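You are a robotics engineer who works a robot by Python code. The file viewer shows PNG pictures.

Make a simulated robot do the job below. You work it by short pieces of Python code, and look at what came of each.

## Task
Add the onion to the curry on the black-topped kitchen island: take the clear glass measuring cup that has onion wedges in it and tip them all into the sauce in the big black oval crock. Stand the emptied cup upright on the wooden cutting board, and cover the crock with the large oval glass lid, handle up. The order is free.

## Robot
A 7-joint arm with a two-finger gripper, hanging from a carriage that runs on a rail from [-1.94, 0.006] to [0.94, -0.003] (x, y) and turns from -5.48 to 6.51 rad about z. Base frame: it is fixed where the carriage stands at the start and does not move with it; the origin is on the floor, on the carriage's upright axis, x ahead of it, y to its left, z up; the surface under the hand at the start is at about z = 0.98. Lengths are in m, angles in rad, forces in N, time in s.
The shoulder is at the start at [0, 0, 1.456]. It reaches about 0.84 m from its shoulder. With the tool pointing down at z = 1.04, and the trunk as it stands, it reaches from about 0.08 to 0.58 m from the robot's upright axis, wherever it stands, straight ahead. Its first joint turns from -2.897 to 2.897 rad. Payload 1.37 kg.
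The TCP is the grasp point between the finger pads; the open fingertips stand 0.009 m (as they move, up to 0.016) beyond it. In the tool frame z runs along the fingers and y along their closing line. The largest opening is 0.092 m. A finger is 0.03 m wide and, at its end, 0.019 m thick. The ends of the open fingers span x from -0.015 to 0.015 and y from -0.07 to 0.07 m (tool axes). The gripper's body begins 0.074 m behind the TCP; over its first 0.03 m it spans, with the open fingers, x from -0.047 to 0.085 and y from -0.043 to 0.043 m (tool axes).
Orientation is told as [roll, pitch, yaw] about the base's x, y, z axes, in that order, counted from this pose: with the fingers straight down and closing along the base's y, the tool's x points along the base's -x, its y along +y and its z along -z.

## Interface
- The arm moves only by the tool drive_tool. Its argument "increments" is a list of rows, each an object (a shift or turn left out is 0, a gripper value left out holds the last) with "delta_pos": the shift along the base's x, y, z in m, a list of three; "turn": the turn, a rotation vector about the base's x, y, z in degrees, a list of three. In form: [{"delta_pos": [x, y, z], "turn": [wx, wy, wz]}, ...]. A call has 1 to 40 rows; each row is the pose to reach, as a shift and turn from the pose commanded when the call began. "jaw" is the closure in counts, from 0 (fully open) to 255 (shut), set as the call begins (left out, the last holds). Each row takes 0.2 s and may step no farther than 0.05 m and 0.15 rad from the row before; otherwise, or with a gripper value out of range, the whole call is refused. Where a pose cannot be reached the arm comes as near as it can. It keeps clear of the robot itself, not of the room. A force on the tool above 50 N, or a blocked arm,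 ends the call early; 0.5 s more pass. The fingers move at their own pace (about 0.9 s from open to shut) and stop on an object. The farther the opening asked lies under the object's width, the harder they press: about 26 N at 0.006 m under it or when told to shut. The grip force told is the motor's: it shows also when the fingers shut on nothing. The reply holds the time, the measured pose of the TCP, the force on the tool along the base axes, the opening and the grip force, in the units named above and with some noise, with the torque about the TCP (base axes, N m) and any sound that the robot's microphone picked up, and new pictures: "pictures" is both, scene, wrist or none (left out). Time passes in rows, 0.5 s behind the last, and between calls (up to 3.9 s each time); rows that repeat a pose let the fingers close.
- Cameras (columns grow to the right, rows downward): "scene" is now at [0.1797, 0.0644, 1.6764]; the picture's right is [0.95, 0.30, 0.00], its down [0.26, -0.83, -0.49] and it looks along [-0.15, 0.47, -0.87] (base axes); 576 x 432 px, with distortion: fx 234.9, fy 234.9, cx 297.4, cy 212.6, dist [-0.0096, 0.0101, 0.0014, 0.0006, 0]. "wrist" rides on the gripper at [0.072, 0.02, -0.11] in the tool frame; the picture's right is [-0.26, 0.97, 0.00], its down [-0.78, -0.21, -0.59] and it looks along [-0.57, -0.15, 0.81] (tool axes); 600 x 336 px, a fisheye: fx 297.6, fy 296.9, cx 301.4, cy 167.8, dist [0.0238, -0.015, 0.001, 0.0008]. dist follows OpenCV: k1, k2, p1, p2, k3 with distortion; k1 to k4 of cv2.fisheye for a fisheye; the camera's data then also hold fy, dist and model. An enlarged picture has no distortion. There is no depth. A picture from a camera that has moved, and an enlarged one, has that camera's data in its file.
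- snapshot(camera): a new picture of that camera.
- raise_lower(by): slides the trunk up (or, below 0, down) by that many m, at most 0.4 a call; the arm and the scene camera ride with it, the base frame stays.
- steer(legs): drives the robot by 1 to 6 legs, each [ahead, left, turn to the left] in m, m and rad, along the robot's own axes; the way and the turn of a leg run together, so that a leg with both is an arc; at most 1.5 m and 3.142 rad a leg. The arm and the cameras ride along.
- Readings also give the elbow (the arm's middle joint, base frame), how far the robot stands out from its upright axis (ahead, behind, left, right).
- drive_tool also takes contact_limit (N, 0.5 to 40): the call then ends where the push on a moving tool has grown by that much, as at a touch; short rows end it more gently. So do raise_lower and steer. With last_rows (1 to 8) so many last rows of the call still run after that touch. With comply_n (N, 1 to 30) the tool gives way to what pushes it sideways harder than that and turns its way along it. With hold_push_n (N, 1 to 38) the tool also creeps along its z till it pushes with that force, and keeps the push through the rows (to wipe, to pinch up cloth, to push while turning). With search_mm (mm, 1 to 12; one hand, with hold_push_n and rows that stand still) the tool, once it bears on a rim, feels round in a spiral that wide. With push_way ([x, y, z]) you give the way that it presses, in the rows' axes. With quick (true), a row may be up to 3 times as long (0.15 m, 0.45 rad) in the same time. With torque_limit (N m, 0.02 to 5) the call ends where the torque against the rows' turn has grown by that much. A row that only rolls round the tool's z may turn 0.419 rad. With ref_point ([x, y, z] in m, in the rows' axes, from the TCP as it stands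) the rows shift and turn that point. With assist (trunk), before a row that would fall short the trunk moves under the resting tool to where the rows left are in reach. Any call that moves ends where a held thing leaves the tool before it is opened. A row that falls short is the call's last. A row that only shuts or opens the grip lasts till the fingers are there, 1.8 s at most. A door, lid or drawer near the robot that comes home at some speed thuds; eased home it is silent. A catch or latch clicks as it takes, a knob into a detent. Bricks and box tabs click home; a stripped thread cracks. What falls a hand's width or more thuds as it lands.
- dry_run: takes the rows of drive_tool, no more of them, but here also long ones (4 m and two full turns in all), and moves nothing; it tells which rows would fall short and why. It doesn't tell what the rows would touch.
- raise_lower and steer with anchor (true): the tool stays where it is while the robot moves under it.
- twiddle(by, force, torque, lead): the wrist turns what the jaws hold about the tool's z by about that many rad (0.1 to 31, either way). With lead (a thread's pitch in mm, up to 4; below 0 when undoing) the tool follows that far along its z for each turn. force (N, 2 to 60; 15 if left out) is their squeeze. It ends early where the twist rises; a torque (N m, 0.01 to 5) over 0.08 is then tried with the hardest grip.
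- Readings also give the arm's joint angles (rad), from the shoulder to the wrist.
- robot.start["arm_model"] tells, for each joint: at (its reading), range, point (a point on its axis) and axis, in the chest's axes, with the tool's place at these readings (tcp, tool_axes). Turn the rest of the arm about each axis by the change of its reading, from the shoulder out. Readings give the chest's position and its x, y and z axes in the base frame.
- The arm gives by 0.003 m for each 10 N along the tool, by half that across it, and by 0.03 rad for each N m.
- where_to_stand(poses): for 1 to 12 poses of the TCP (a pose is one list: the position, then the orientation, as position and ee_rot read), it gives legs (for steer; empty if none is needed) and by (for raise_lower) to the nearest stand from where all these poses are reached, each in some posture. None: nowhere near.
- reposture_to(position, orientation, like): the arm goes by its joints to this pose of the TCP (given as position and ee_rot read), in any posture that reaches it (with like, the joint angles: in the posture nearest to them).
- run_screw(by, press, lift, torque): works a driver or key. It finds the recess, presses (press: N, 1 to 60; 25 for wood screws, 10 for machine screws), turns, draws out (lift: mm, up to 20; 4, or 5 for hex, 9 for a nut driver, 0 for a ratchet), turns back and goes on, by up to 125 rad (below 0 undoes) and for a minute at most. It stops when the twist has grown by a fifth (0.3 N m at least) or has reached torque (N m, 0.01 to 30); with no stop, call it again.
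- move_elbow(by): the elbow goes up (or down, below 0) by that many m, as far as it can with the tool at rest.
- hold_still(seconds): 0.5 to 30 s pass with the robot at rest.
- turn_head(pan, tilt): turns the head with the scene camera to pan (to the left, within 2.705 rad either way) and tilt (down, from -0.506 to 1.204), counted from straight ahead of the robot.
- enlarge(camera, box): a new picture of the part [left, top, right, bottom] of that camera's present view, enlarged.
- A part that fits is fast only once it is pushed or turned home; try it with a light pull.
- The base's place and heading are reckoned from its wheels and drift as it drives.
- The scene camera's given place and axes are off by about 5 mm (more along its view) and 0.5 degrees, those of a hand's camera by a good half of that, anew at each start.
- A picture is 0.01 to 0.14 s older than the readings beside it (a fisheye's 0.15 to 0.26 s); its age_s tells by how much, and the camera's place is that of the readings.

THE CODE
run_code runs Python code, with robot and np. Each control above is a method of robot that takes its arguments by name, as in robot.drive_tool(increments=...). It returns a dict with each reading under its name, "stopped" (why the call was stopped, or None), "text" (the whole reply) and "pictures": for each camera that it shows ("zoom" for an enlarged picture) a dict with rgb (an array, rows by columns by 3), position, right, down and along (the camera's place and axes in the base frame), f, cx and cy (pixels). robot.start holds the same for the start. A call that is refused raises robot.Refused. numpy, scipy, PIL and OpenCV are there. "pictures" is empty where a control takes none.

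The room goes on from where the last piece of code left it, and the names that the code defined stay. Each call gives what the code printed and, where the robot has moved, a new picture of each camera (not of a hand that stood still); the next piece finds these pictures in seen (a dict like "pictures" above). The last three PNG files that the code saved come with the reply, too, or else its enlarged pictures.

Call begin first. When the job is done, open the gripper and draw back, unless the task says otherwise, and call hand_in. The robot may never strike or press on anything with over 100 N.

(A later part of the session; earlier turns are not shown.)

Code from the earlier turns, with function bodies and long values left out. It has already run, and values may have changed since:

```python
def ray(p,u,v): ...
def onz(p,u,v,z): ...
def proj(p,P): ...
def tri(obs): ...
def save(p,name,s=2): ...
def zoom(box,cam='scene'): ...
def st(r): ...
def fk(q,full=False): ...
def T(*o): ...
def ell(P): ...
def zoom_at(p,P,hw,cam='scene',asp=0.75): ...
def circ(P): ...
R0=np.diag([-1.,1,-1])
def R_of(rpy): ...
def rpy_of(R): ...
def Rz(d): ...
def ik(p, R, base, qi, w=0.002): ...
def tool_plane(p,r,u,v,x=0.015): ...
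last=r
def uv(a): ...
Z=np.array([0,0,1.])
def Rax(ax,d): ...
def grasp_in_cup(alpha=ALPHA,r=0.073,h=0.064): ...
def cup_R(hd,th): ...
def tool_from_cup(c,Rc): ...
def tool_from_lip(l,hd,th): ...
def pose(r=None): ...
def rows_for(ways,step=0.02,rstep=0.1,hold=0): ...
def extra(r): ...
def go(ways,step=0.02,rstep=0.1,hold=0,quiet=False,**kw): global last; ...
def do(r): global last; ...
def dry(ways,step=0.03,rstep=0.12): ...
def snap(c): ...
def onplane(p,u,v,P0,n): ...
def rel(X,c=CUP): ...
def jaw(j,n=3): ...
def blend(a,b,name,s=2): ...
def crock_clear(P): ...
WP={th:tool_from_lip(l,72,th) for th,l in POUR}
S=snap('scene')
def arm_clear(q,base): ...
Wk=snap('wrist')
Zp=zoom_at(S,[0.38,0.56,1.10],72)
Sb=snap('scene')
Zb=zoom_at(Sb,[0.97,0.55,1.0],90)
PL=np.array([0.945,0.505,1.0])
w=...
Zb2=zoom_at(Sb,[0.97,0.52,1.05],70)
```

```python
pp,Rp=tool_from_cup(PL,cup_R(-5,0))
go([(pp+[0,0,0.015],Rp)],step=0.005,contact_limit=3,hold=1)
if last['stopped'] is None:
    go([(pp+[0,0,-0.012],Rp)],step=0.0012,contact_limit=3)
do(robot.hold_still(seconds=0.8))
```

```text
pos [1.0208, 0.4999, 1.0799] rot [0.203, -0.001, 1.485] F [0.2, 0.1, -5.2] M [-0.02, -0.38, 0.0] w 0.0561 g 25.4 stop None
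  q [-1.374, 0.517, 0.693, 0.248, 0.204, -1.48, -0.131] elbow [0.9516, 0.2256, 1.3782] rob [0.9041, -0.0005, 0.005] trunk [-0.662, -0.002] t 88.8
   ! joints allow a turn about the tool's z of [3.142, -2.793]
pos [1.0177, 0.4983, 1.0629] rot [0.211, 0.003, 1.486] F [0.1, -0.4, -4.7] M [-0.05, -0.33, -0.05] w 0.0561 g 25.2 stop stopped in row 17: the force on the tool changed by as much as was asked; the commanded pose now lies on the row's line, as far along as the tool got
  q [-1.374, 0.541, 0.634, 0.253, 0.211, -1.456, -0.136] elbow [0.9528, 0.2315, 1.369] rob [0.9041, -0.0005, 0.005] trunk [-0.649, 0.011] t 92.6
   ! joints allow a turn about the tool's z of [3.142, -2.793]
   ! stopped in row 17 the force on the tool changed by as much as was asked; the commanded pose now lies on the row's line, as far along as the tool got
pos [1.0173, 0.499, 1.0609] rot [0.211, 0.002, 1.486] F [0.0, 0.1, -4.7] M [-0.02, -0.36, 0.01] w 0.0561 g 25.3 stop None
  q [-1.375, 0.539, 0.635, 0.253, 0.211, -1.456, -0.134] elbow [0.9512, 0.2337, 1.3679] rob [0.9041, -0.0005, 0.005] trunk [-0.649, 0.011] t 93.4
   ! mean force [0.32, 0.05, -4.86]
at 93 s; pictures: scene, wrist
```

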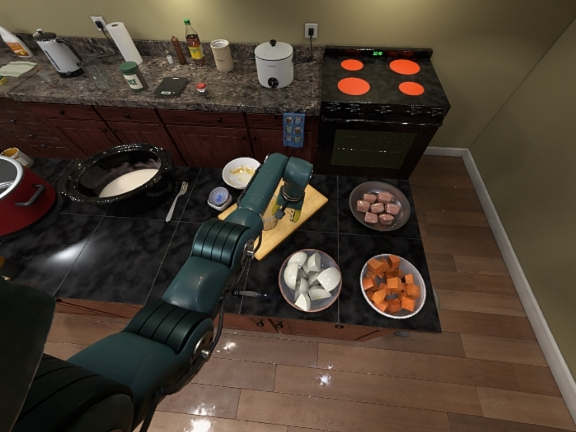

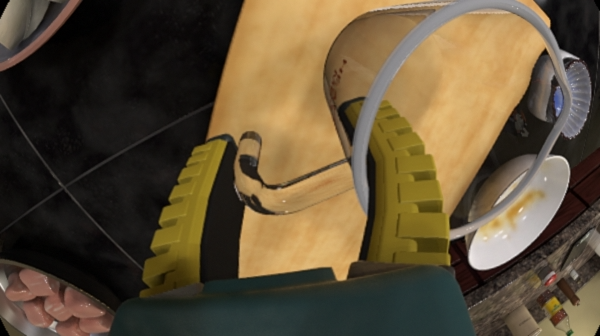

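```python
def nudge(d,n=3,**kw):
    return do(robot.drive_tool(increments=[{'delta_pos':list(map(float,d))}]*n,**kw))
for i in range(4):
    r=nudge([0,0,-0.0008],4)
    if r['mean force'][2]>-1.8: break
```

```text
pos [1.019, 0.4975, 1.0635] rot [0.211, 0.002, 1.486] F [0.0, -1.0, -4.3] M [-0.03, -0.35, -0.02] w 0.0561 g 24.7 stop None
  q [-1.374, 0.522, 0.656, 0.274, 0.211, -1.478, -0.131] elbow [0.9538, 0.2259, 1.3635] rob [0.9041, -0.0005, 0.005] trunk [-0.649, 0.011] t 95.0
   ! mean force [0.0, -0.01, -4.4]
   ! joints allow a turn about the tool's z of [3.142, -2.793]
pos [1.0179, 0.4988, 1.0629] rot [0.211, 0.002, 1.486] F [-0.4, -1.0, -4.5] M [-0.04, -0.38, 0.01] w 0.0561 g 25.1 stop None
  q [-1.375, 0.527, 0.648, 0.272, 0.211, -1.475, -0.131] elbow [0.9524, 0.2296, 1.3629] rob [0.9041, -0.0005, 0.005] trunk [-0.645, 0.015] t 95.9
   ! mean force [0.05, -0.06, -5.1]
   ! joints allow a turn about the tool's z of [3.142, -2.793]
pos [1.018, 0.4985, 1.0625] rot [0.213, 0.002, 1.486] F [0.7, 0.1, -3.8] M [-0.05, -0.33, -0.01] w 0.0561 g 24.8 stop None
  q [-1.374, 0.525, 0.649, 0.274, 0.213, -1.475, -0.133] elbow [0.9525, 0.2283, 1.3635] rob [0.9041, -0.0005, 0.005] trunk [-0.645, 0.015] t 96.8
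   ! mean force [0.12, 0.23, -4.17]
   ! joints allow a turn about the tool's z of [3.142, -2.793]
pos [1.0184, 0.4975, 1.0617] rot [0.217, 0.0, 1.485] F [1.2, -0.5, -1.3] M [-0.07, -0.19, 0.02] w 0.0561 g 25.1 stop None
  q [-1.372, 0.529, 0.644, 0.272, 0.215, -1.475, -0.134] elbow [0.9498, 0.2295, 1.3651] rob [0.9041, -0.0005, 0.005] trunk [-0.645, 0.015] t 97.7
   ! mean force [-0.23, -0.06, -1.32]
   ! joints allow a turn about the tool's z of [3.142, -2.793]
at 98 s; pictures: scene, wrist
```

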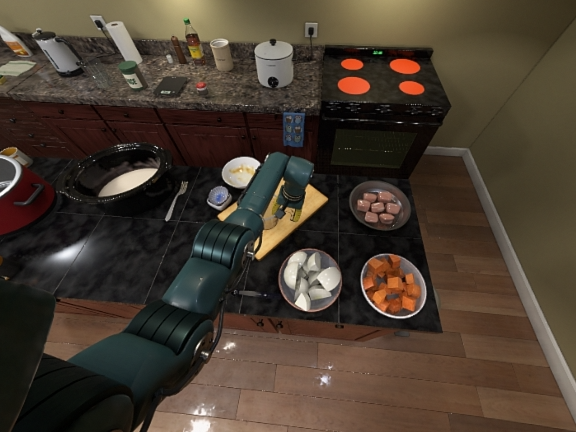

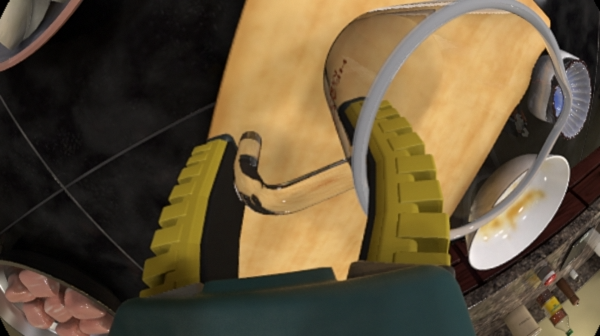

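```python
for j in (100,75,38): jaw(j,4)
p,R=pose()
go([(p+[0,0,0.075]+0.006*uv(-5),R)],step=0.008,contact_limit=4)
if last['stopped'] is None:
    go([(p+[0,-0.03,0.14],R),([0.95,0.40,1.225],Rz(85)@R0)],step=0.02,hold=1)
Sc=snap('scene')
```

```text
pos [1.0186, 0.4978, 1.0618] rot [0.211, 0.003, 1.487] F [0.3, -0.5, 0.0] M [-0.04, -0.21, -0.02] w 0.0569 g 5.3 stop None
  q [-1.375, 0.534, 0.641, 0.271, 0.208, -1.475, -0.131] elbow [0.9499, 0.2309, 1.3628] rob [0.9041, -0.0005, 0.005] trunk [-0.645, 0.015] t 99.1
   ! mean force [0.01, -0.22, -0.33]
   ! joints allow a turn about the tool's z of [3.142, -2.793]
pos [1.018, 0.498, 1.0618] rot [0.216, 0.006, 1.488] F [-1.3, 0.2, -0.1] M [-0.01, -0.09, 0.0] w 0.0659 g 2.1 stop None
  q [-1.374, 0.541, 0.634, 0.269, 0.215, -1.475, -0.134] elbow [0.9514, 0.2309, 1.3643] rob [0.9041, -0.0005, 0.005] trunk [-0.645, 0.015] t 100.3
   ! mean force [-0.92, 0.35, 0.29]
   ! joints allow a turn about the tool's z of [3.142, -2.793]
pos [1.0182, 0.4975, 1.0616] rot [0.216, 0.0, 1.486] F [0.6, 0.4, 0.4] M [0.0, 0.01, 0.0] w 0.0786 g 1.4 stop None
  q [-1.372, 0.525, 0.648, 0.274, 0.215, -1.475, -0.136] elbow [0.953, 0.2294, 1.3633] rob [0.9041, -0.0005, 0.005] trunk [-0.645, 0.015] t 101.5
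   ! mean force [-0.45, 0.48, 0.11]
   ! joints allow a turn about the tool's z of [3.142, -2.793]
pos [1.023, 0.4974, 1.1386] rot [0.216, 0.0, 1.486] F [-0.6, 1.0, -0.4] M [0.04, -0.03, -0.02] w 0.0786 g 1.5 stop None
  q [-1.361, 0.433, 0.881, 0.339, 0.215, -1.677, -0.103] elbow [0.9521, 0.2181, 1.3782] rob [0.9041, -0.0005, 0.005] trunk [-0.645, 0.015] t 105.0
   ! joints allow a turn about the tool's z of [3.142, -2.793]
pos [0.9516, 0.3996, 1.2234] rot [-0.007, -0.002, 1.479] F [-0.5, -0.1, 0.0] M [0.01, 0.03, 0.01] w 0.0786 g 1.1 stop None
  q [-1.609, -0.26, 1.482, 0.754, -0.007, -1.974, 0.129] elbow [0.9042, 0.1144, 1.3642] rob [0.9041, -0.0005, 0.005] trunk [-0.645, 0.015] t 107.4
   ! joints allow a turn about the tool's z of [2.793, -3.142]
at 107 s; pictures: scene, wrist
```

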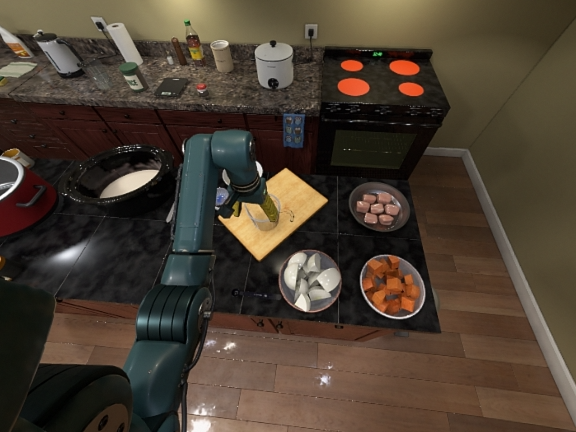

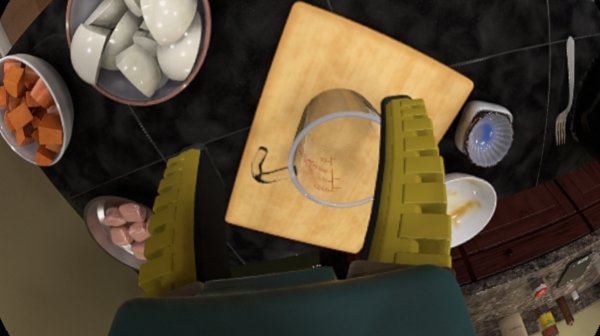

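```python
do(robot.steer(legs=[[-0.545,0,0]]))
TILT=12
def lidR(ax,tilt=TILT):
    # ax: heading of lid's long axis; tool x opposite to it; tool leans toward ax+90
    z=np.sin(np.radians(tilt))*uv(ax+90)-np.cos(np.radians(tilt))*Z; x=-uv(ax); return np.c_[x,np.cross(z,x),z]
Rpl=lidR(27)
w=[([0.40,0.50,1.26],Rpl),([0.38,0.585,1.27],Rpl)]
d=dry(w)
if 'every row is in reach' in d['text']:
    go(w,step=0.02,hold=3,jaw=0)
    Wc1=snap('wrist');rc1=last
    Zc1=zoom([90,0,510,300],'wrist');save(Zc1,'a.png')
```

```text
pos [0.4141, 0.4002, 1.2224] rot [-0.007, 0.0, 1.478] F [-0.4, -1.0, -0.2] M [0.04, 0.01, 0.0] w 0.0786 g 1.4 stop None
  q [-1.609, -0.26, 1.482, 0.754, -0.005, -1.974, 0.127] elbow [0.3631, 0.1148, 1.3626] rob [0.3668, -0.0033, 0.0] trunk [-0.653, 0.007] t 110.6
every row is in reach
pos [0.3772, 0.5877, 1.2711] rot [0.213, 0.002, 0.475] F [-0.1, 0.4, -0.2] M [-0.01, 0.0, -0.02] w 0.0917 g 0.0 stop None
  q [-1.623, 0.668, 0.88, 0.316, 0.087, -1.669, 1.168] elbow [0.3522, 0.2532, 1.4426] rob [0.3665, -0.0032, 0.0] trunk [-0.653, 0.007] t 114.4
   ! mean force [-0.1, 0.58, -0.17]
   ! joints allow a turn about the tool's z of [1.745, -4.189]
at 114 s; pictures: scene, wrist, a.png
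```

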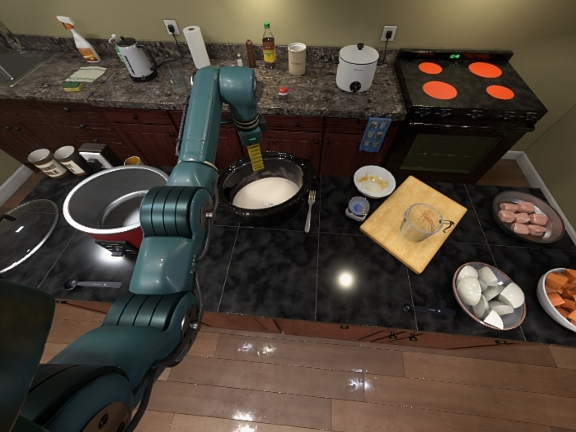

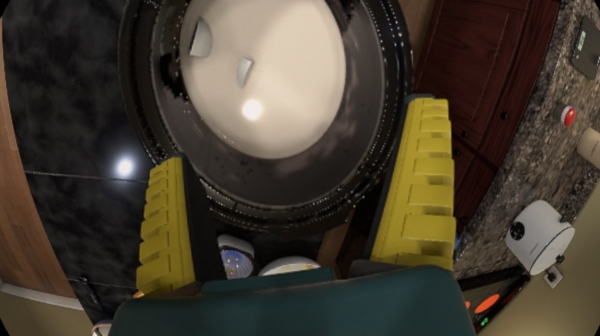

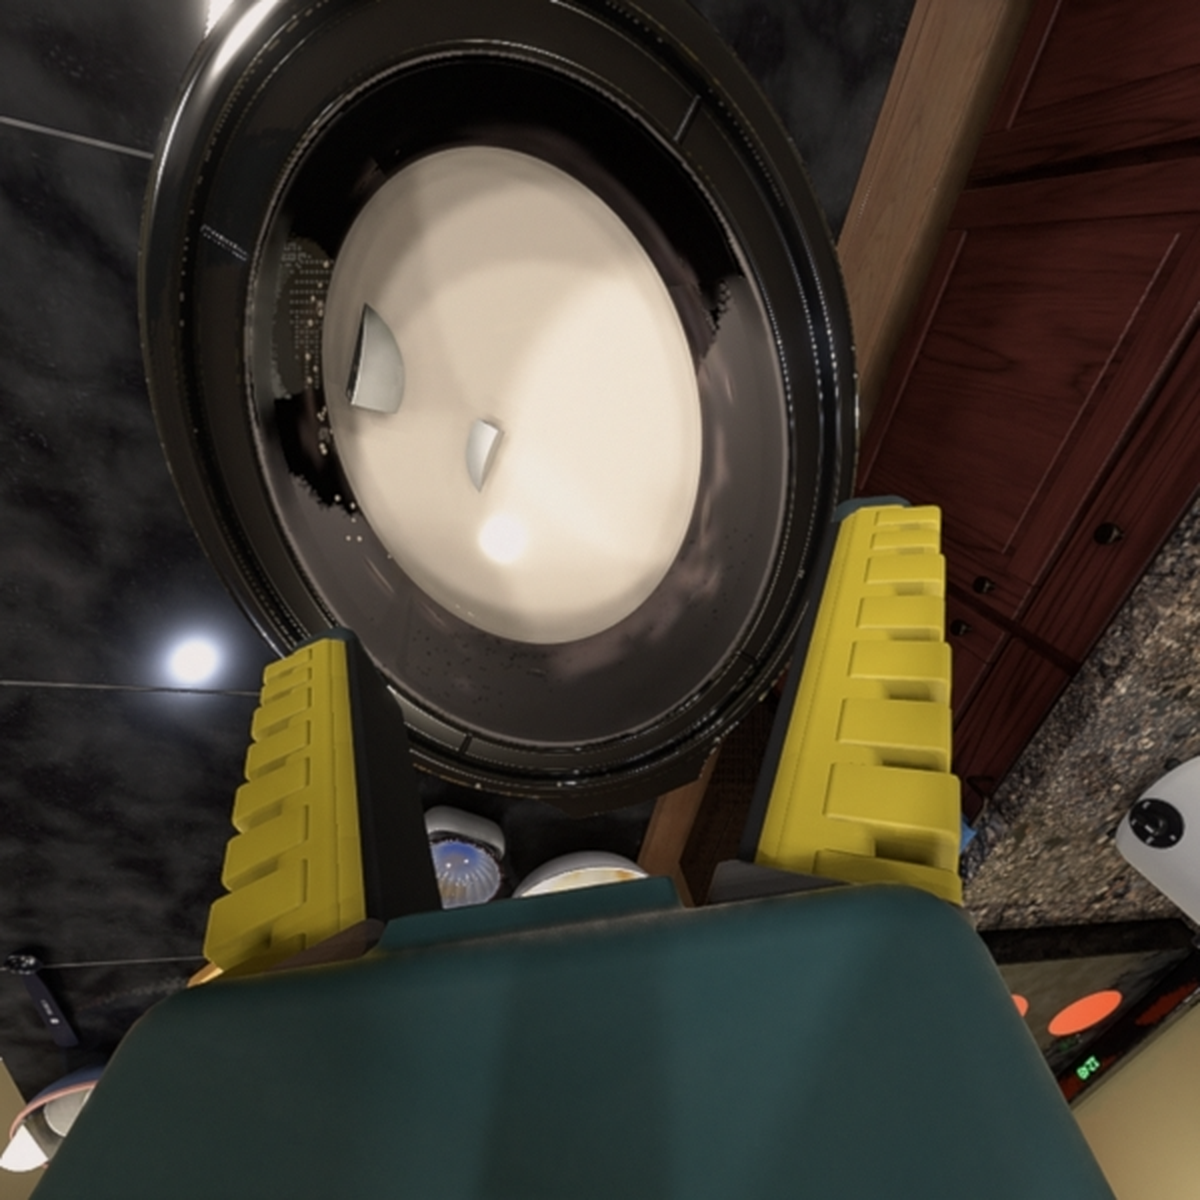

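```python
go([([0.31,0.55,1.31],Rpl)],step=0.02,hold=3)
Wc2=snap('wrist');rc2=last
Zc2=zoom([130,0,470,260],'wrist');save(Zc2,'a.png')
go([([0.365,0.58,1.215],Rpl)],step=0.02,hold=3)
Wc3=snap('wrist');rc3=last
Zc3=zoom([60,0,540,300],'wrist');save(Zc3,'b.png')
```

```text
pos [0.312, 0.5481, 1.3075] rot [0.204, -0.008, 0.464] F [-0.9, -0.5, 0.1] M [-0.01, 0.0, 0.03] w 0.0917 g 0.2 stop None
  q [-1.763, 0.471, 1.124, 0.428, 0.051, -1.822, 1.314] elbow [0.3264, 0.2216, 1.4355] rob [0.3665, -0.0032, 0.0] trunk [-0.653, 0.007] t 116.1
   ! mean force [-0.39, -0.28, 0.47]
   ! joints allow a turn about the tool's z of [1.571, -4.189]
pos [0.3651, 0.5791, 1.2162] rot [0.208, 0.002, 0.473] F [0.5, 0.3, 0.7] M [-0.02, 0.0, -0.03] w 0.0917 g 0.0 stop None
  q [-1.646, 0.565, 0.86, 0.349, 0.082, -1.583, 1.182] elbow [0.3495, 0.2451, 1.4175] rob [0.3665, -0.0032, 0.0] trunk [-0.653, 0.007] t 118.0
   ! mean force [0.48, 0.17, -0.34]
   ! joints allow a turn about the tool's z of [1.745, -4.189]
at 118 s; pictures: scene, wrist, a.png, b.png
```

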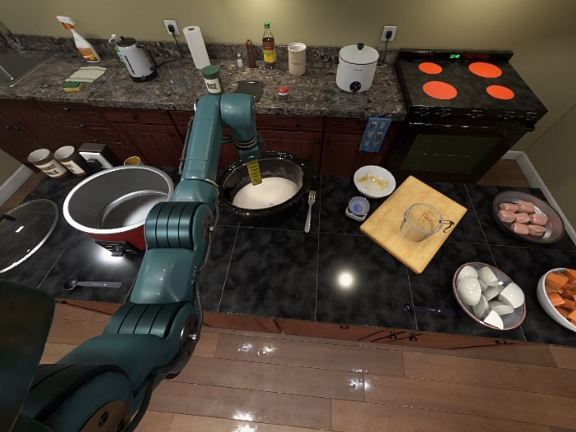

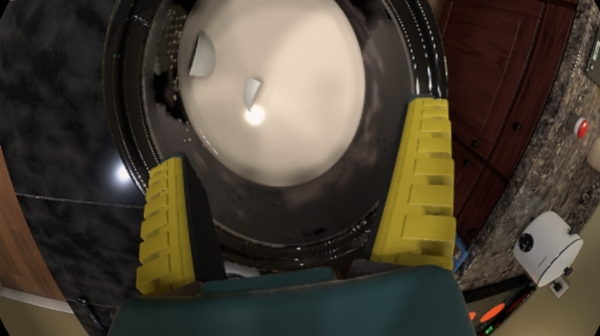

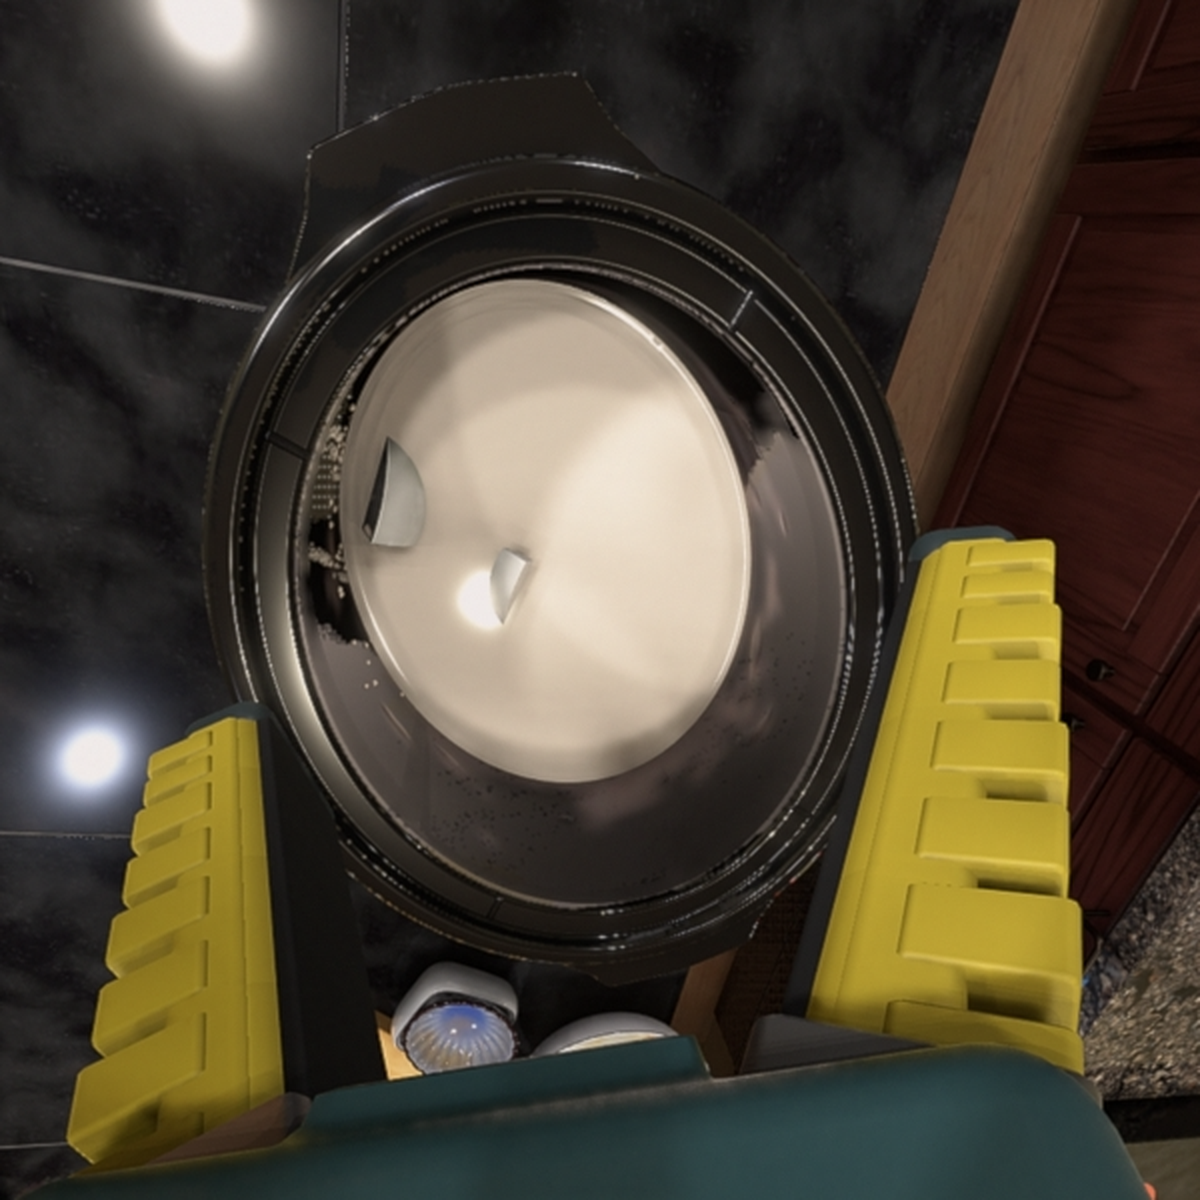

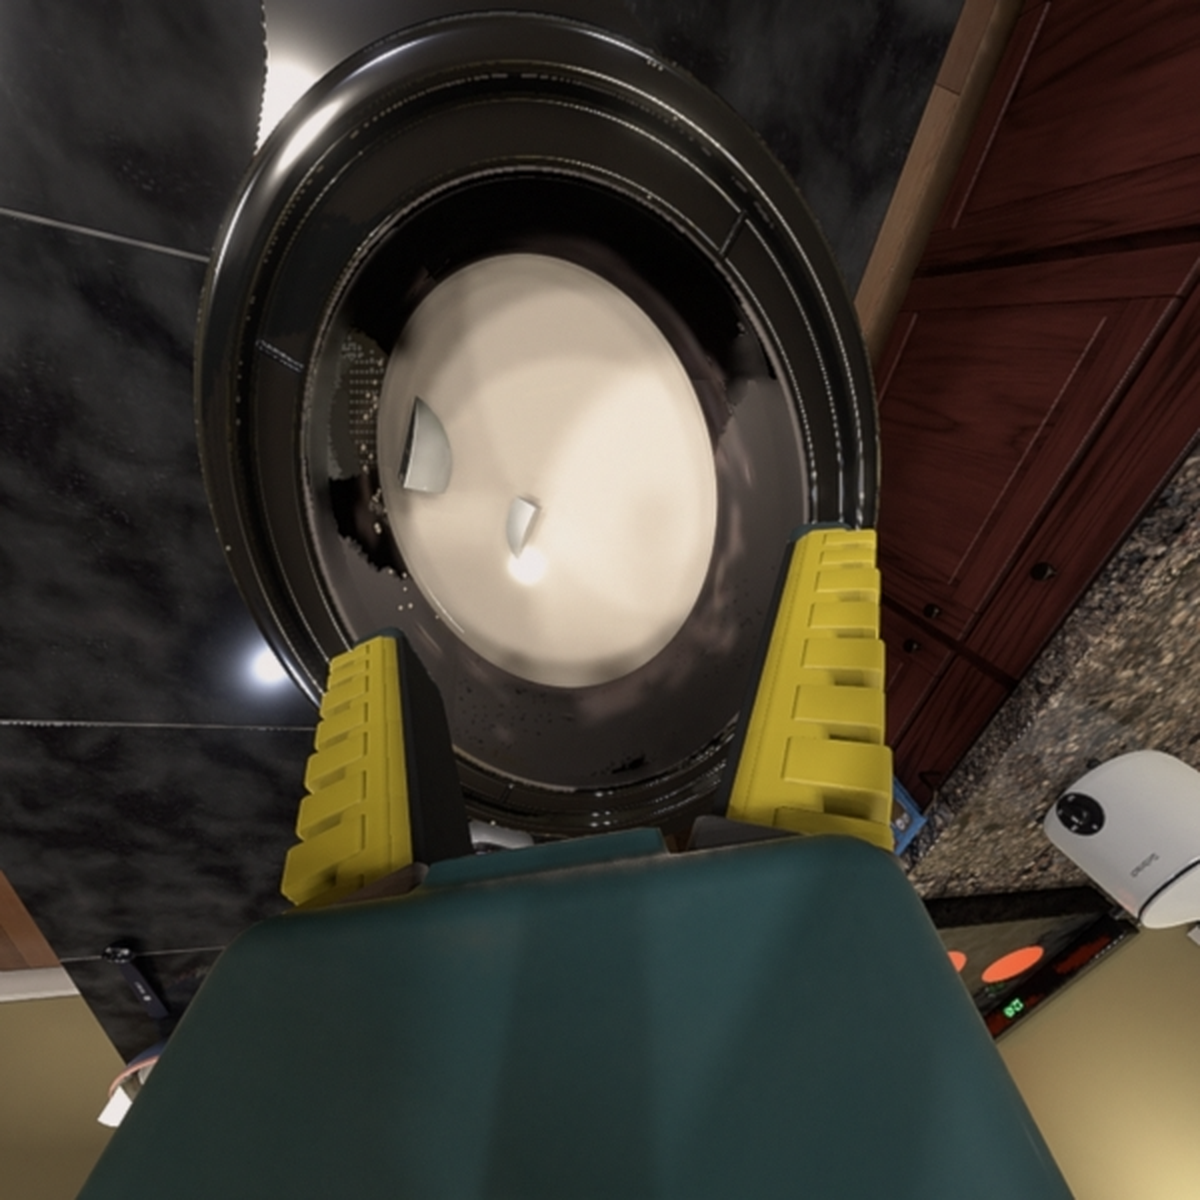

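```python
ribs={'A':[(Zc1,224,243),(Zc2,288,447),(Zc3,281,356)],'B':[(Zc1,688,120),(Zc2,742,309),(Zc3,734,234)],'C':[(Zc1,466,743),(Zc2,494,907),(Zc3,509,793)],'D':[(Zc1,747,659),(Zc2,785,833)]}
for k,v in ribs.items(): print(k,T(*v))
for z in (1.11,1.115,1.12,1.125):
    P={k:onz(Zc1,v[0][1]/2,v[0][2]/2,z) for k,v in ribs.items()}
    d=(P['C']+P['D']-P['A']-P['B'])/2; e=(P['B']+P['D']-P['A']-P['C'])/2
    print(z,sum(P.values())/4,np.degrees(np.arctan2(d[1],d[0])).round(1),np.degrees(np.arctan2(e[1],e[0])).round(1),np.linalg.norm(d).round(4),np.linalg.norm(e).round(4))
i1=[(490,52),(400,70),(320,125),(265,220),(248,350),(265,480),(330,615),(470,733),(570,748),(680,720),(760,620),(788,490),(772,350),(720,215),(640,115),(570,70)]
i2=[(540,266),(440,290),(360,350),(310,460),(296,570),(320,700),(400,830),(500,893),(600,908),(700,883),(790,800),(840,680),(845,560),(810,440),(735,335),(640,281)]
i3=[(540,168),(440,190),(360,255),(312,360),(305,470),(330,600),(510,782),(600,793),(700,762),(808,500),(795,400),(745,290),(660,205)]
o1=[(137,280),(150,400),(190,520),(260,645),(480,790),(700,770),(858,450),(850,310),(790,150),(720,25),(165,110),(205,25)]
o2=[(204,520),(215,650),(240,365),(300,265),(400,195),(540,153),(660,173),(780,250),(860,350),(915,500),(400,910),(520,960)]
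o3=[(500,10),(400,35),(300,100),(225,220),(195,370),(210,520),(260,630),(640,45),(760,135),(840,270),(878,420)]
for z in (1.11,1.115,1.12,1.125,1.13):
    print(z,'in',*[ell([onz(p,u/2,v/2,z) for u,v in pts]) for p,pts in ((Zc1,i1),(Zc2,i2),(Zc3,i3))])
for z in (1.12,1.125,1.13,1.135):
    print(z,'out',*[ell([onz(p,u/2,v/2,z) for u,v in pts]) for p,pts in ((Zc1,o1),(Zc2,o2),(Zc3,o3))])
print('ears',onz(Zc2,311/2,150/2,1.12),onz(Zc2,578/2,72/2,1.12))
```

```text
A (array([0.3237, 0.4777, 1.1186]), [0.0002, 0.0007, 0.0006])
B (array([0.2572, 0.6241, 1.1159]), [0.0004, 0.0006, 0.0004])
C (array([0.5345, 0.5727, 1.1147]), [0.0004, 0.0011, 0.0012])
D (array([0.423 , 0.6662, 1.1938]), [0.0037, 0.0037])
1.11 [0.3974 0.5997 1.11  ] 24.4 114.0 0.236 0.1649
1.115 [0.3959 0.5988 1.115 ] 24.4 114.0 0.2316 0.1619
1.12 [0.3944 0.5979 1.12  ] 24.4 114.0 0.2273 0.1589
1.125 [0.3929 0.5969 1.125 ] 24.4 114.0 0.223 0.1558
1.11 in [  0.3989   0.6008   0.1138   0.1512 116.048 ] [  0.3975   0.5987   0.1141   0.1488 114.2382] [  0.3981   0.6004   0.1149   0.1511 114.8857]
1.115 in [  0.3974   0.5999   0.1117   0.1484 116.048 ] [  0.3951   0.5972   0.1122   0.1464 114.2382] [  0.3959   0.5991   0.1122   0.1476 114.8857]
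1.12 in [  0.3958   0.5989   0.1097   0.1457 116.048 ] [  0.3927   0.5958   0.1104   0.144  114.2382] [  0.3938   0.5978   0.1096   0.1442 114.8857]
1.125 in [  0.3943   0.598    0.1076   0.1429 116.048 ] [  0.3903   0.5944   0.1086   0.1416 114.2382] [  0.3916   0.5965   0.107    0.1407 114.8856]
1.13 in [  0.3927   0.5971   0.1055   0.1401 116.048 ] [  0.3879   0.593    0.1067   0.1391 114.2382] [  0.3895   0.5951   0.1044   0.1373 114.8857]
1.12 out [  0.4002   0.6017   0.1431   0.1834 117.0942] [  0.3988   0.5995   0.1429   0.1786 115.2862] [  0.3937   0.5977   0.143    0.1742 114.6062]
1.125 out [  0.3986   0.6008   0.1404   0.1799 117.0942] [  0.3963   0.598    0.1405   0.1756 115.2862] [  0.3916   0.5964   0.1396   0.17   114.6062]
1.13 out [  0.397    0.5998   0.1376   0.1765 117.0942] [  0.3938   0.5965   0.1382   0.1726 115.2862] [  0.3894   0.595    0.1362   0.1659 114.6062]
1.135 out [  0.3953   0.5988   0.1349   0.173  117.0942] [  0.3912   0.595    0.1358   0.1696 115.2862] [  0.3872   0.5937   0.1327   0.1617 114.6062]
ears [0.2409 0.4841 1.12  ] [0.2077 0.5561 1.12  ]
at 118 s; pictures: none, as the robot has not moved
```

```python
CRK=np.array([0.3958,0.5988,1.116]);CRA=24.3
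Rlid=lidR(94.5)
w=[([0.37,0.56,1.25],Rpl),([0.36,0.45,1.245],Rlid)]
d=dry(w)
if 'every row is in reach' in d['text']:
    go(w,step=0.02,hold=1)
    do(robot.steer(legs=[[-0.85,0,0]]))
    go([([-0.50,0.35,1.19],Rlid)],step=0.02,hold=3,jaw=0)
    do(robot.turn_head(pan=1.9,tilt=1.1))
    Wl1=snap('wrist');rl1=last
    Zl1=zoom([100,0,500,280],'wrist');save(Zl1,'a.png')
```

```text
every row is in reach
pos [0.3589, 0.4509, 1.2472] rot [0.212, 0.004, 1.653] F [0.5, 0.9, -1.0] M [0.02, 0.02, 0.0] w 0.0917 g 0.1 stop None
  q [-1.614, 0.045, 1.415, 0.475, 0.227, -1.939, 0.044] elbow [0.3586, 0.1672, 1.4065] rob [0.3665, -0.0032, 0.0] trunk [-0.653, 0.007] t 121.4
   ! joints allow a turn about the tool's z of [2.967, -2.967]
pos [-0.4916, 0.4531, 1.2481] rot [0.211, 0.006, 1.656] F [0.5, -1.0, -0.5] M [-0.01, 0.02, 0.07] w 0.0917 g 0.0 stop None
  q [-1.614, 0.049, 1.417, 0.475, 0.227, -1.946, 0.047] elbow [-0.492, 0.1678, 1.4058] rob [-0.4804, 0.0049, 0.005] trunk [-0.663, -0.003] t 126.0
pos [-0.5015, 0.3511, 1.1911] rot [0.21, 0.0, 1.655] F [-0.4, -0.5, -0.4] M [-0.01, 0.0, 0.0] w 0.0917 g 0.0 stop None
  q [-1.66, -0.627, 1.676, 0.899, 0.225, -1.937, 0.091] elbow [-0.4865, 0.0605, 1.3482] rob [-0.4806, 0.0049, 0.005] trunk [-0.663, -0.003] t 128.4
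   ! mean force [0.09, 0.09, -0.1]
   ! joints allow a turn about the tool's z of [2.793, -2.967]
pos [-0.5012, 0.3509, 1.1884] rot [0.21, 0.0, 1.655] F [0.5, -0.1, 0.0] M [-0.02, -0.02, 0.03] w 0.0917 g 0.0 stop None
  q [-1.66, -0.628, 1.67, 0.899, 0.225, -1.93, 0.089] elbow [-0.4885, 0.0591, 1.3468] rob [-0.4806, 0.0049, 0.005] trunk [-0.64, 0.02] t 129.6
at 130 s; pictures: scene, wrist, a.png
```

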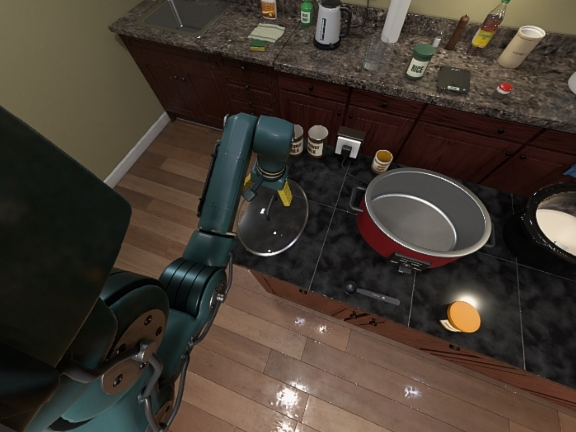

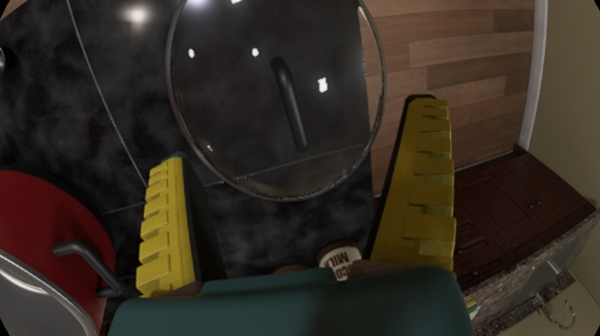

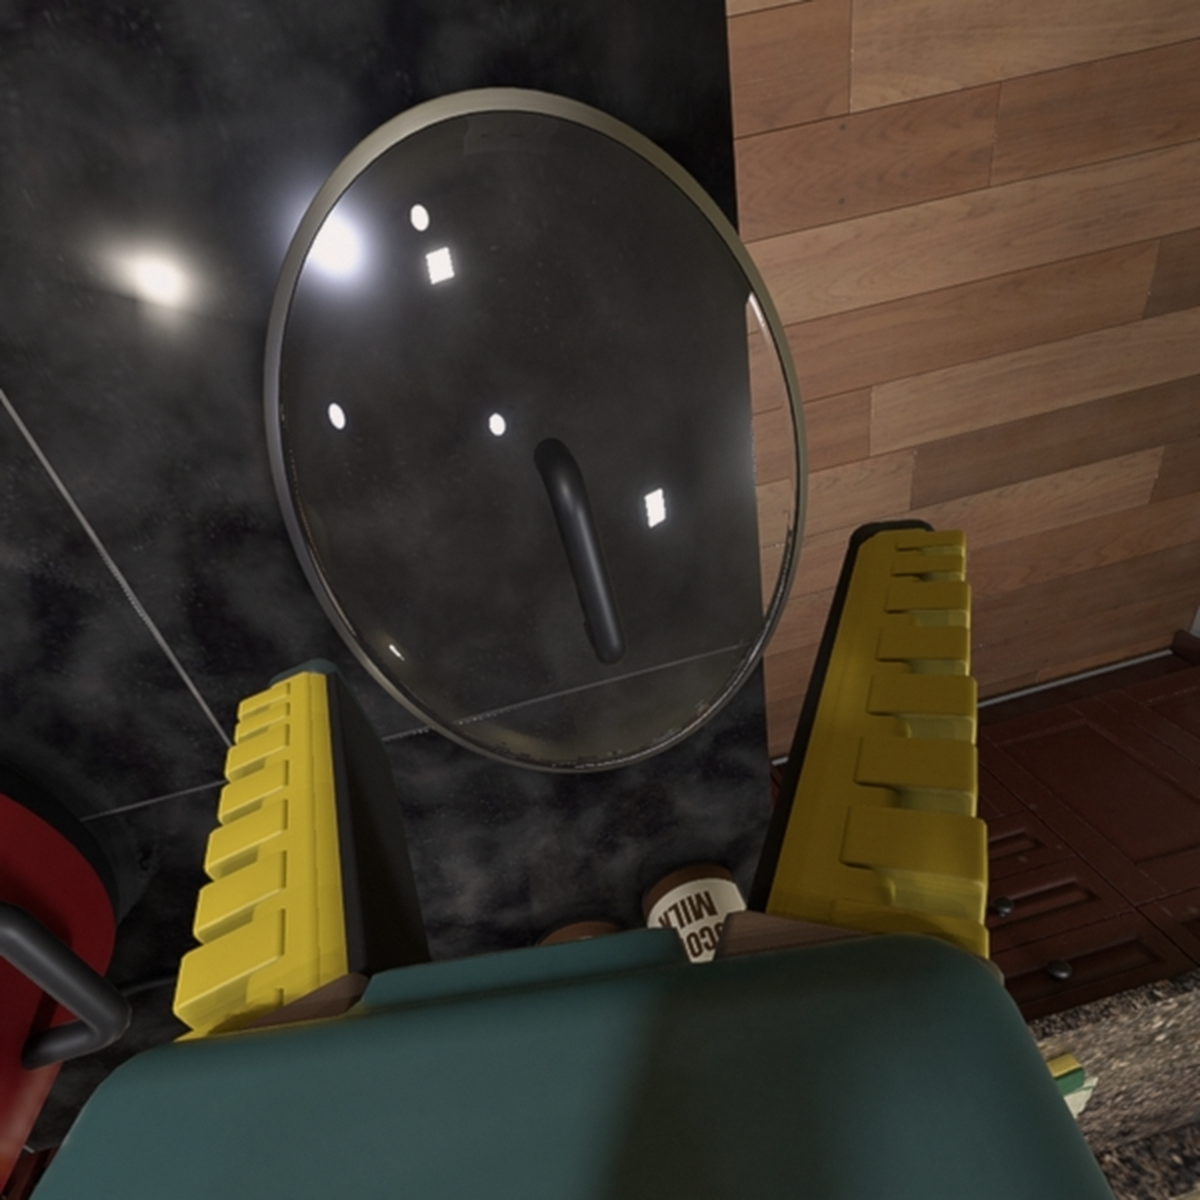

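```python
go([([-0.45,0.37,1.12],Rlid)],step=0.02,hold=3)
Wl2=snap('wrist');rl2=last
Zl2=zoom([100,0,540,280],'wrist');save(Zl2,'a.png')
go([([-0.503,0.385,1.10],Rlid)],step=0.02,hold=3)
Wl3=snap('wrist');rl3=last
Zl3=zoom([60,0,540,300],'wrist');save(Zl3,'b.png')
```

```text
pos [-0.4488, 0.3705, 1.1235] rot [0.209, 0.0, 1.646] F [-0.1, 0.8, -0.2] M [0.02, 0.07, -0.03] w 0.0917 g 0.0 stop None
  q [-1.513, -0.469, 1.497, 0.764, 0.215, -1.813, -0.08] elbow [-0.4777, 0.0831, 1.3248] rob [-0.4806, 0.0049, 0.005] trunk [-0.64, 0.02] t 132.1
   ! mean force [-0.05, -0.07, -0.12]
   ! joints allow a turn about the tool's z of [2.967, -2.967]
pos [-0.5021, 0.3858, 1.1] rot [0.209, 0.0, 1.646] F [0.5, 1.2, 0.1] M [-0.02, -0.01, 0.01] w 0.0917 g 0.0 stop None
  q [-1.653, -0.407, 1.421, 0.717, 0.213, -1.726, 0.045] elbow [-0.4891, 0.0908, 1.3165] rob [-0.4806, 0.0049, 0.005] trunk [-0.633, 0.027] t 133.5
   ! mean force [-0.42, 0.44, -0.15]
   ! joints allow a turn about the tool's z of [2.967, -2.967]
at 134 s; pictures: scene, wrist, a.png, b.png
```

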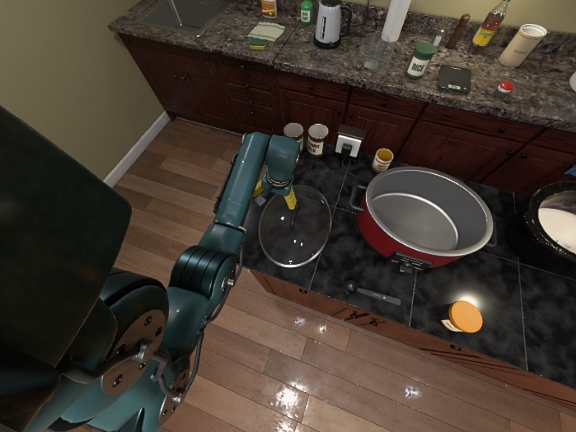

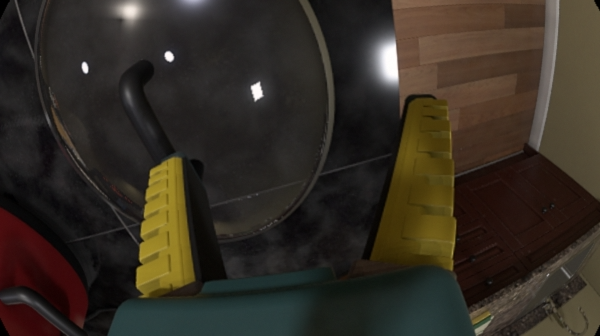

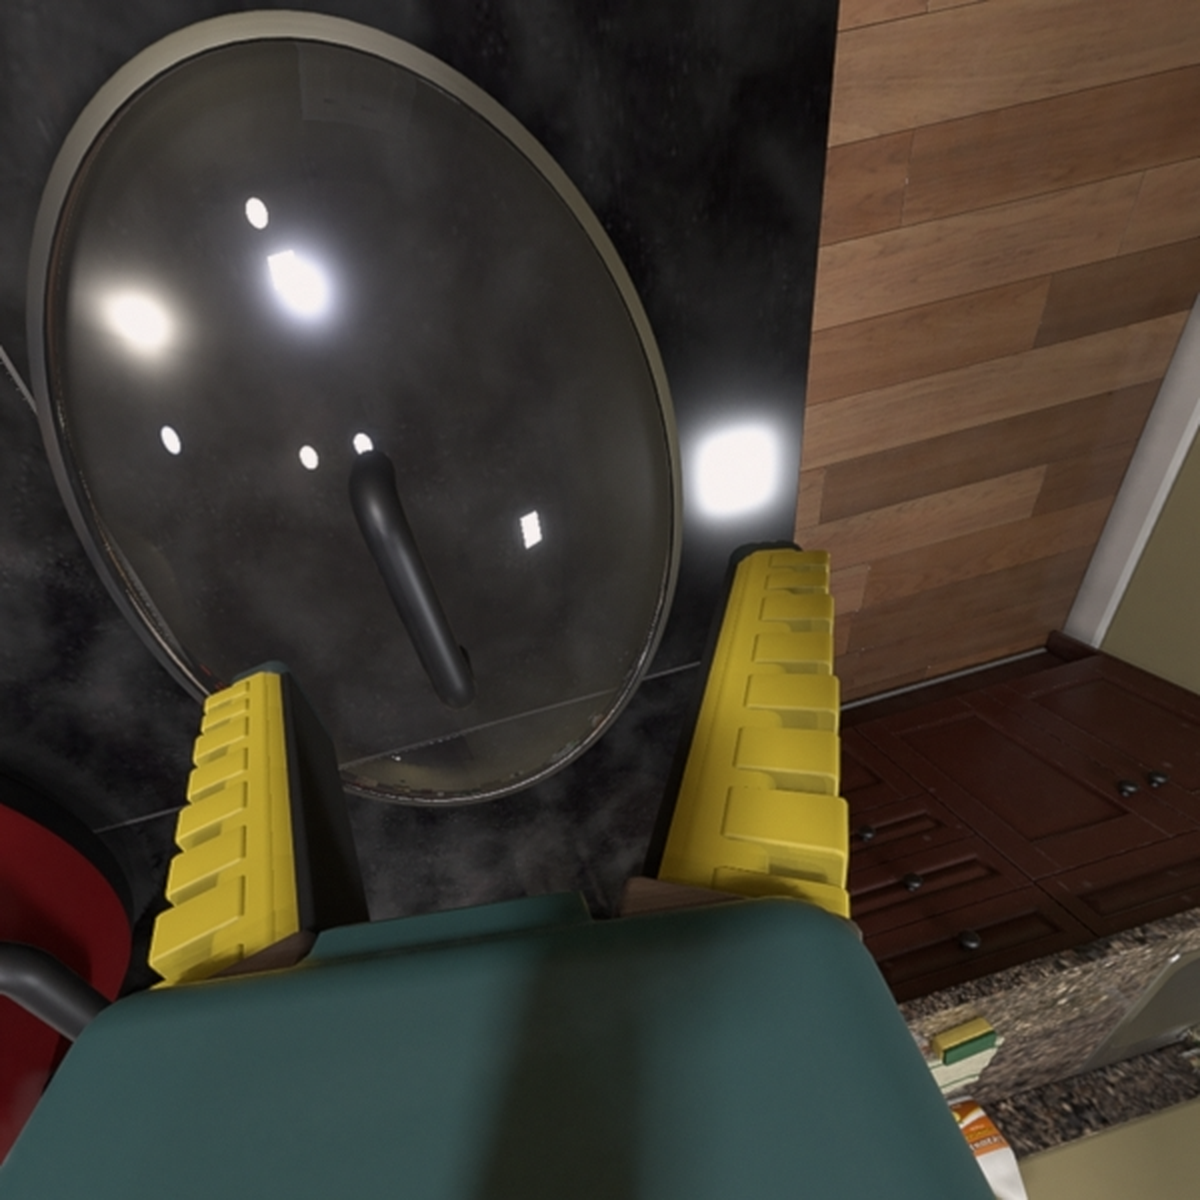

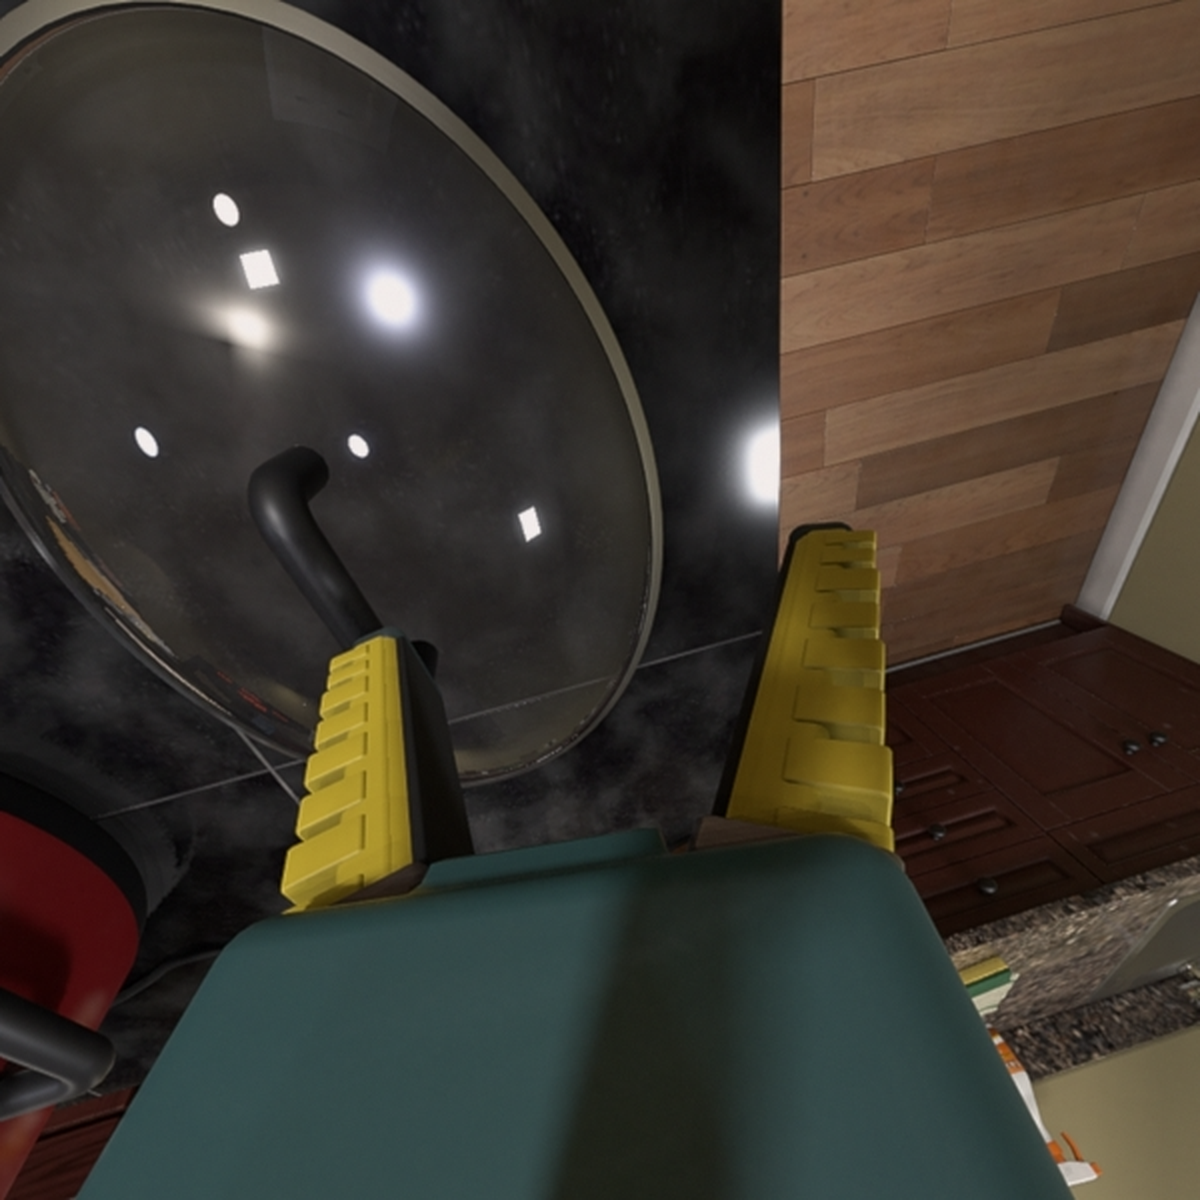

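```python
l1=[(500,87),(400,113),(320,190),(272,310),(265,430),(300,570),(370,680),(470,752),(580,772),(690,735),(770,640),(806,490),(795,370),(745,250),(660,148),(570,98)]
l2=[(280,10),(170,35),(80,115),(33,240),(30,380),(70,520),(140,640),(350,790),(450,805),(560,772),(650,660),(683,520),(665,390),(610,240),(510,110),(400,38)]
l3=[(270,0),(400,65),(520,185),(610,330),(655,470),(660,580),(635,680),(570,750),(480,786),(240,735),(120,640),(10,510)]
for z in (0.985,0.99,0.995):
    print(z,*[ell([onz(p,u/2,v/2,z) for u,v in pts]) for p,pts in ((Zl1,l1),(Zl2,l2),(Zl3,l3))])
print('edge',onz(Zl1,740/2,250/2,0.98),onz(Zl2,815/2,300/2,0.98),onz(Zl3,781/2,300/2,0.98))
Wa=snap('wrist');Sa=snap('scene')
do(robot.hold_still(seconds=3))
Wb=snap('wrist');Sb2=snap('scene')
blend(Wa,Wb,'a.png');
Zs=zoom_at(Sb2,[-0.4,0.42,1.03],80);save(Zs,'b.png')
```

```text
0.985 [-0.5161  0.3894  0.1254  0.1596  2.2792] [-0.4261  0.3796  0.1251  0.1601  5.3213] [-0.4261  0.3796  0.1248  0.1604  5.0428]
0.99 [-0.5157  0.3877  0.1234  0.157   2.2792] [-0.4263  0.378   0.1226  0.1569  5.3213] [-0.4276  0.3782  0.122   0.1569  5.0428]
0.995 [-0.5153  0.3859  0.1214  0.1545  2.2792] [-0.4266  0.3764  0.1201  0.1537  5.3213] [-0.429   0.3767  0.1193  0.1533  5.0427]
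edge [-0.6149  0.2951  0.98  ] [-0.614   0.3245  0.98  ] [-0.6134  0.325   0.98  ]
pos [-0.502, 0.3858, 1.1] rot [0.209, 0.0, 1.646] F [0.2, 0.1, -0.9] M [0.01, -0.01, -0.02] w 0.0917 g 0.1 stop None
  q [-1.653, -0.407, 1.422, 0.717, 0.213, -1.726, 0.045] elbow [-0.4891, 0.0908, 1.3165] rob [-0.4806, 0.0049, 0.005] trunk [-0.633, 0.027] t 136.5
   ! mean force [-0.01, -0.11, 0.06]
at 137 s; pictures: scene, wrist, a.png, b.png
```

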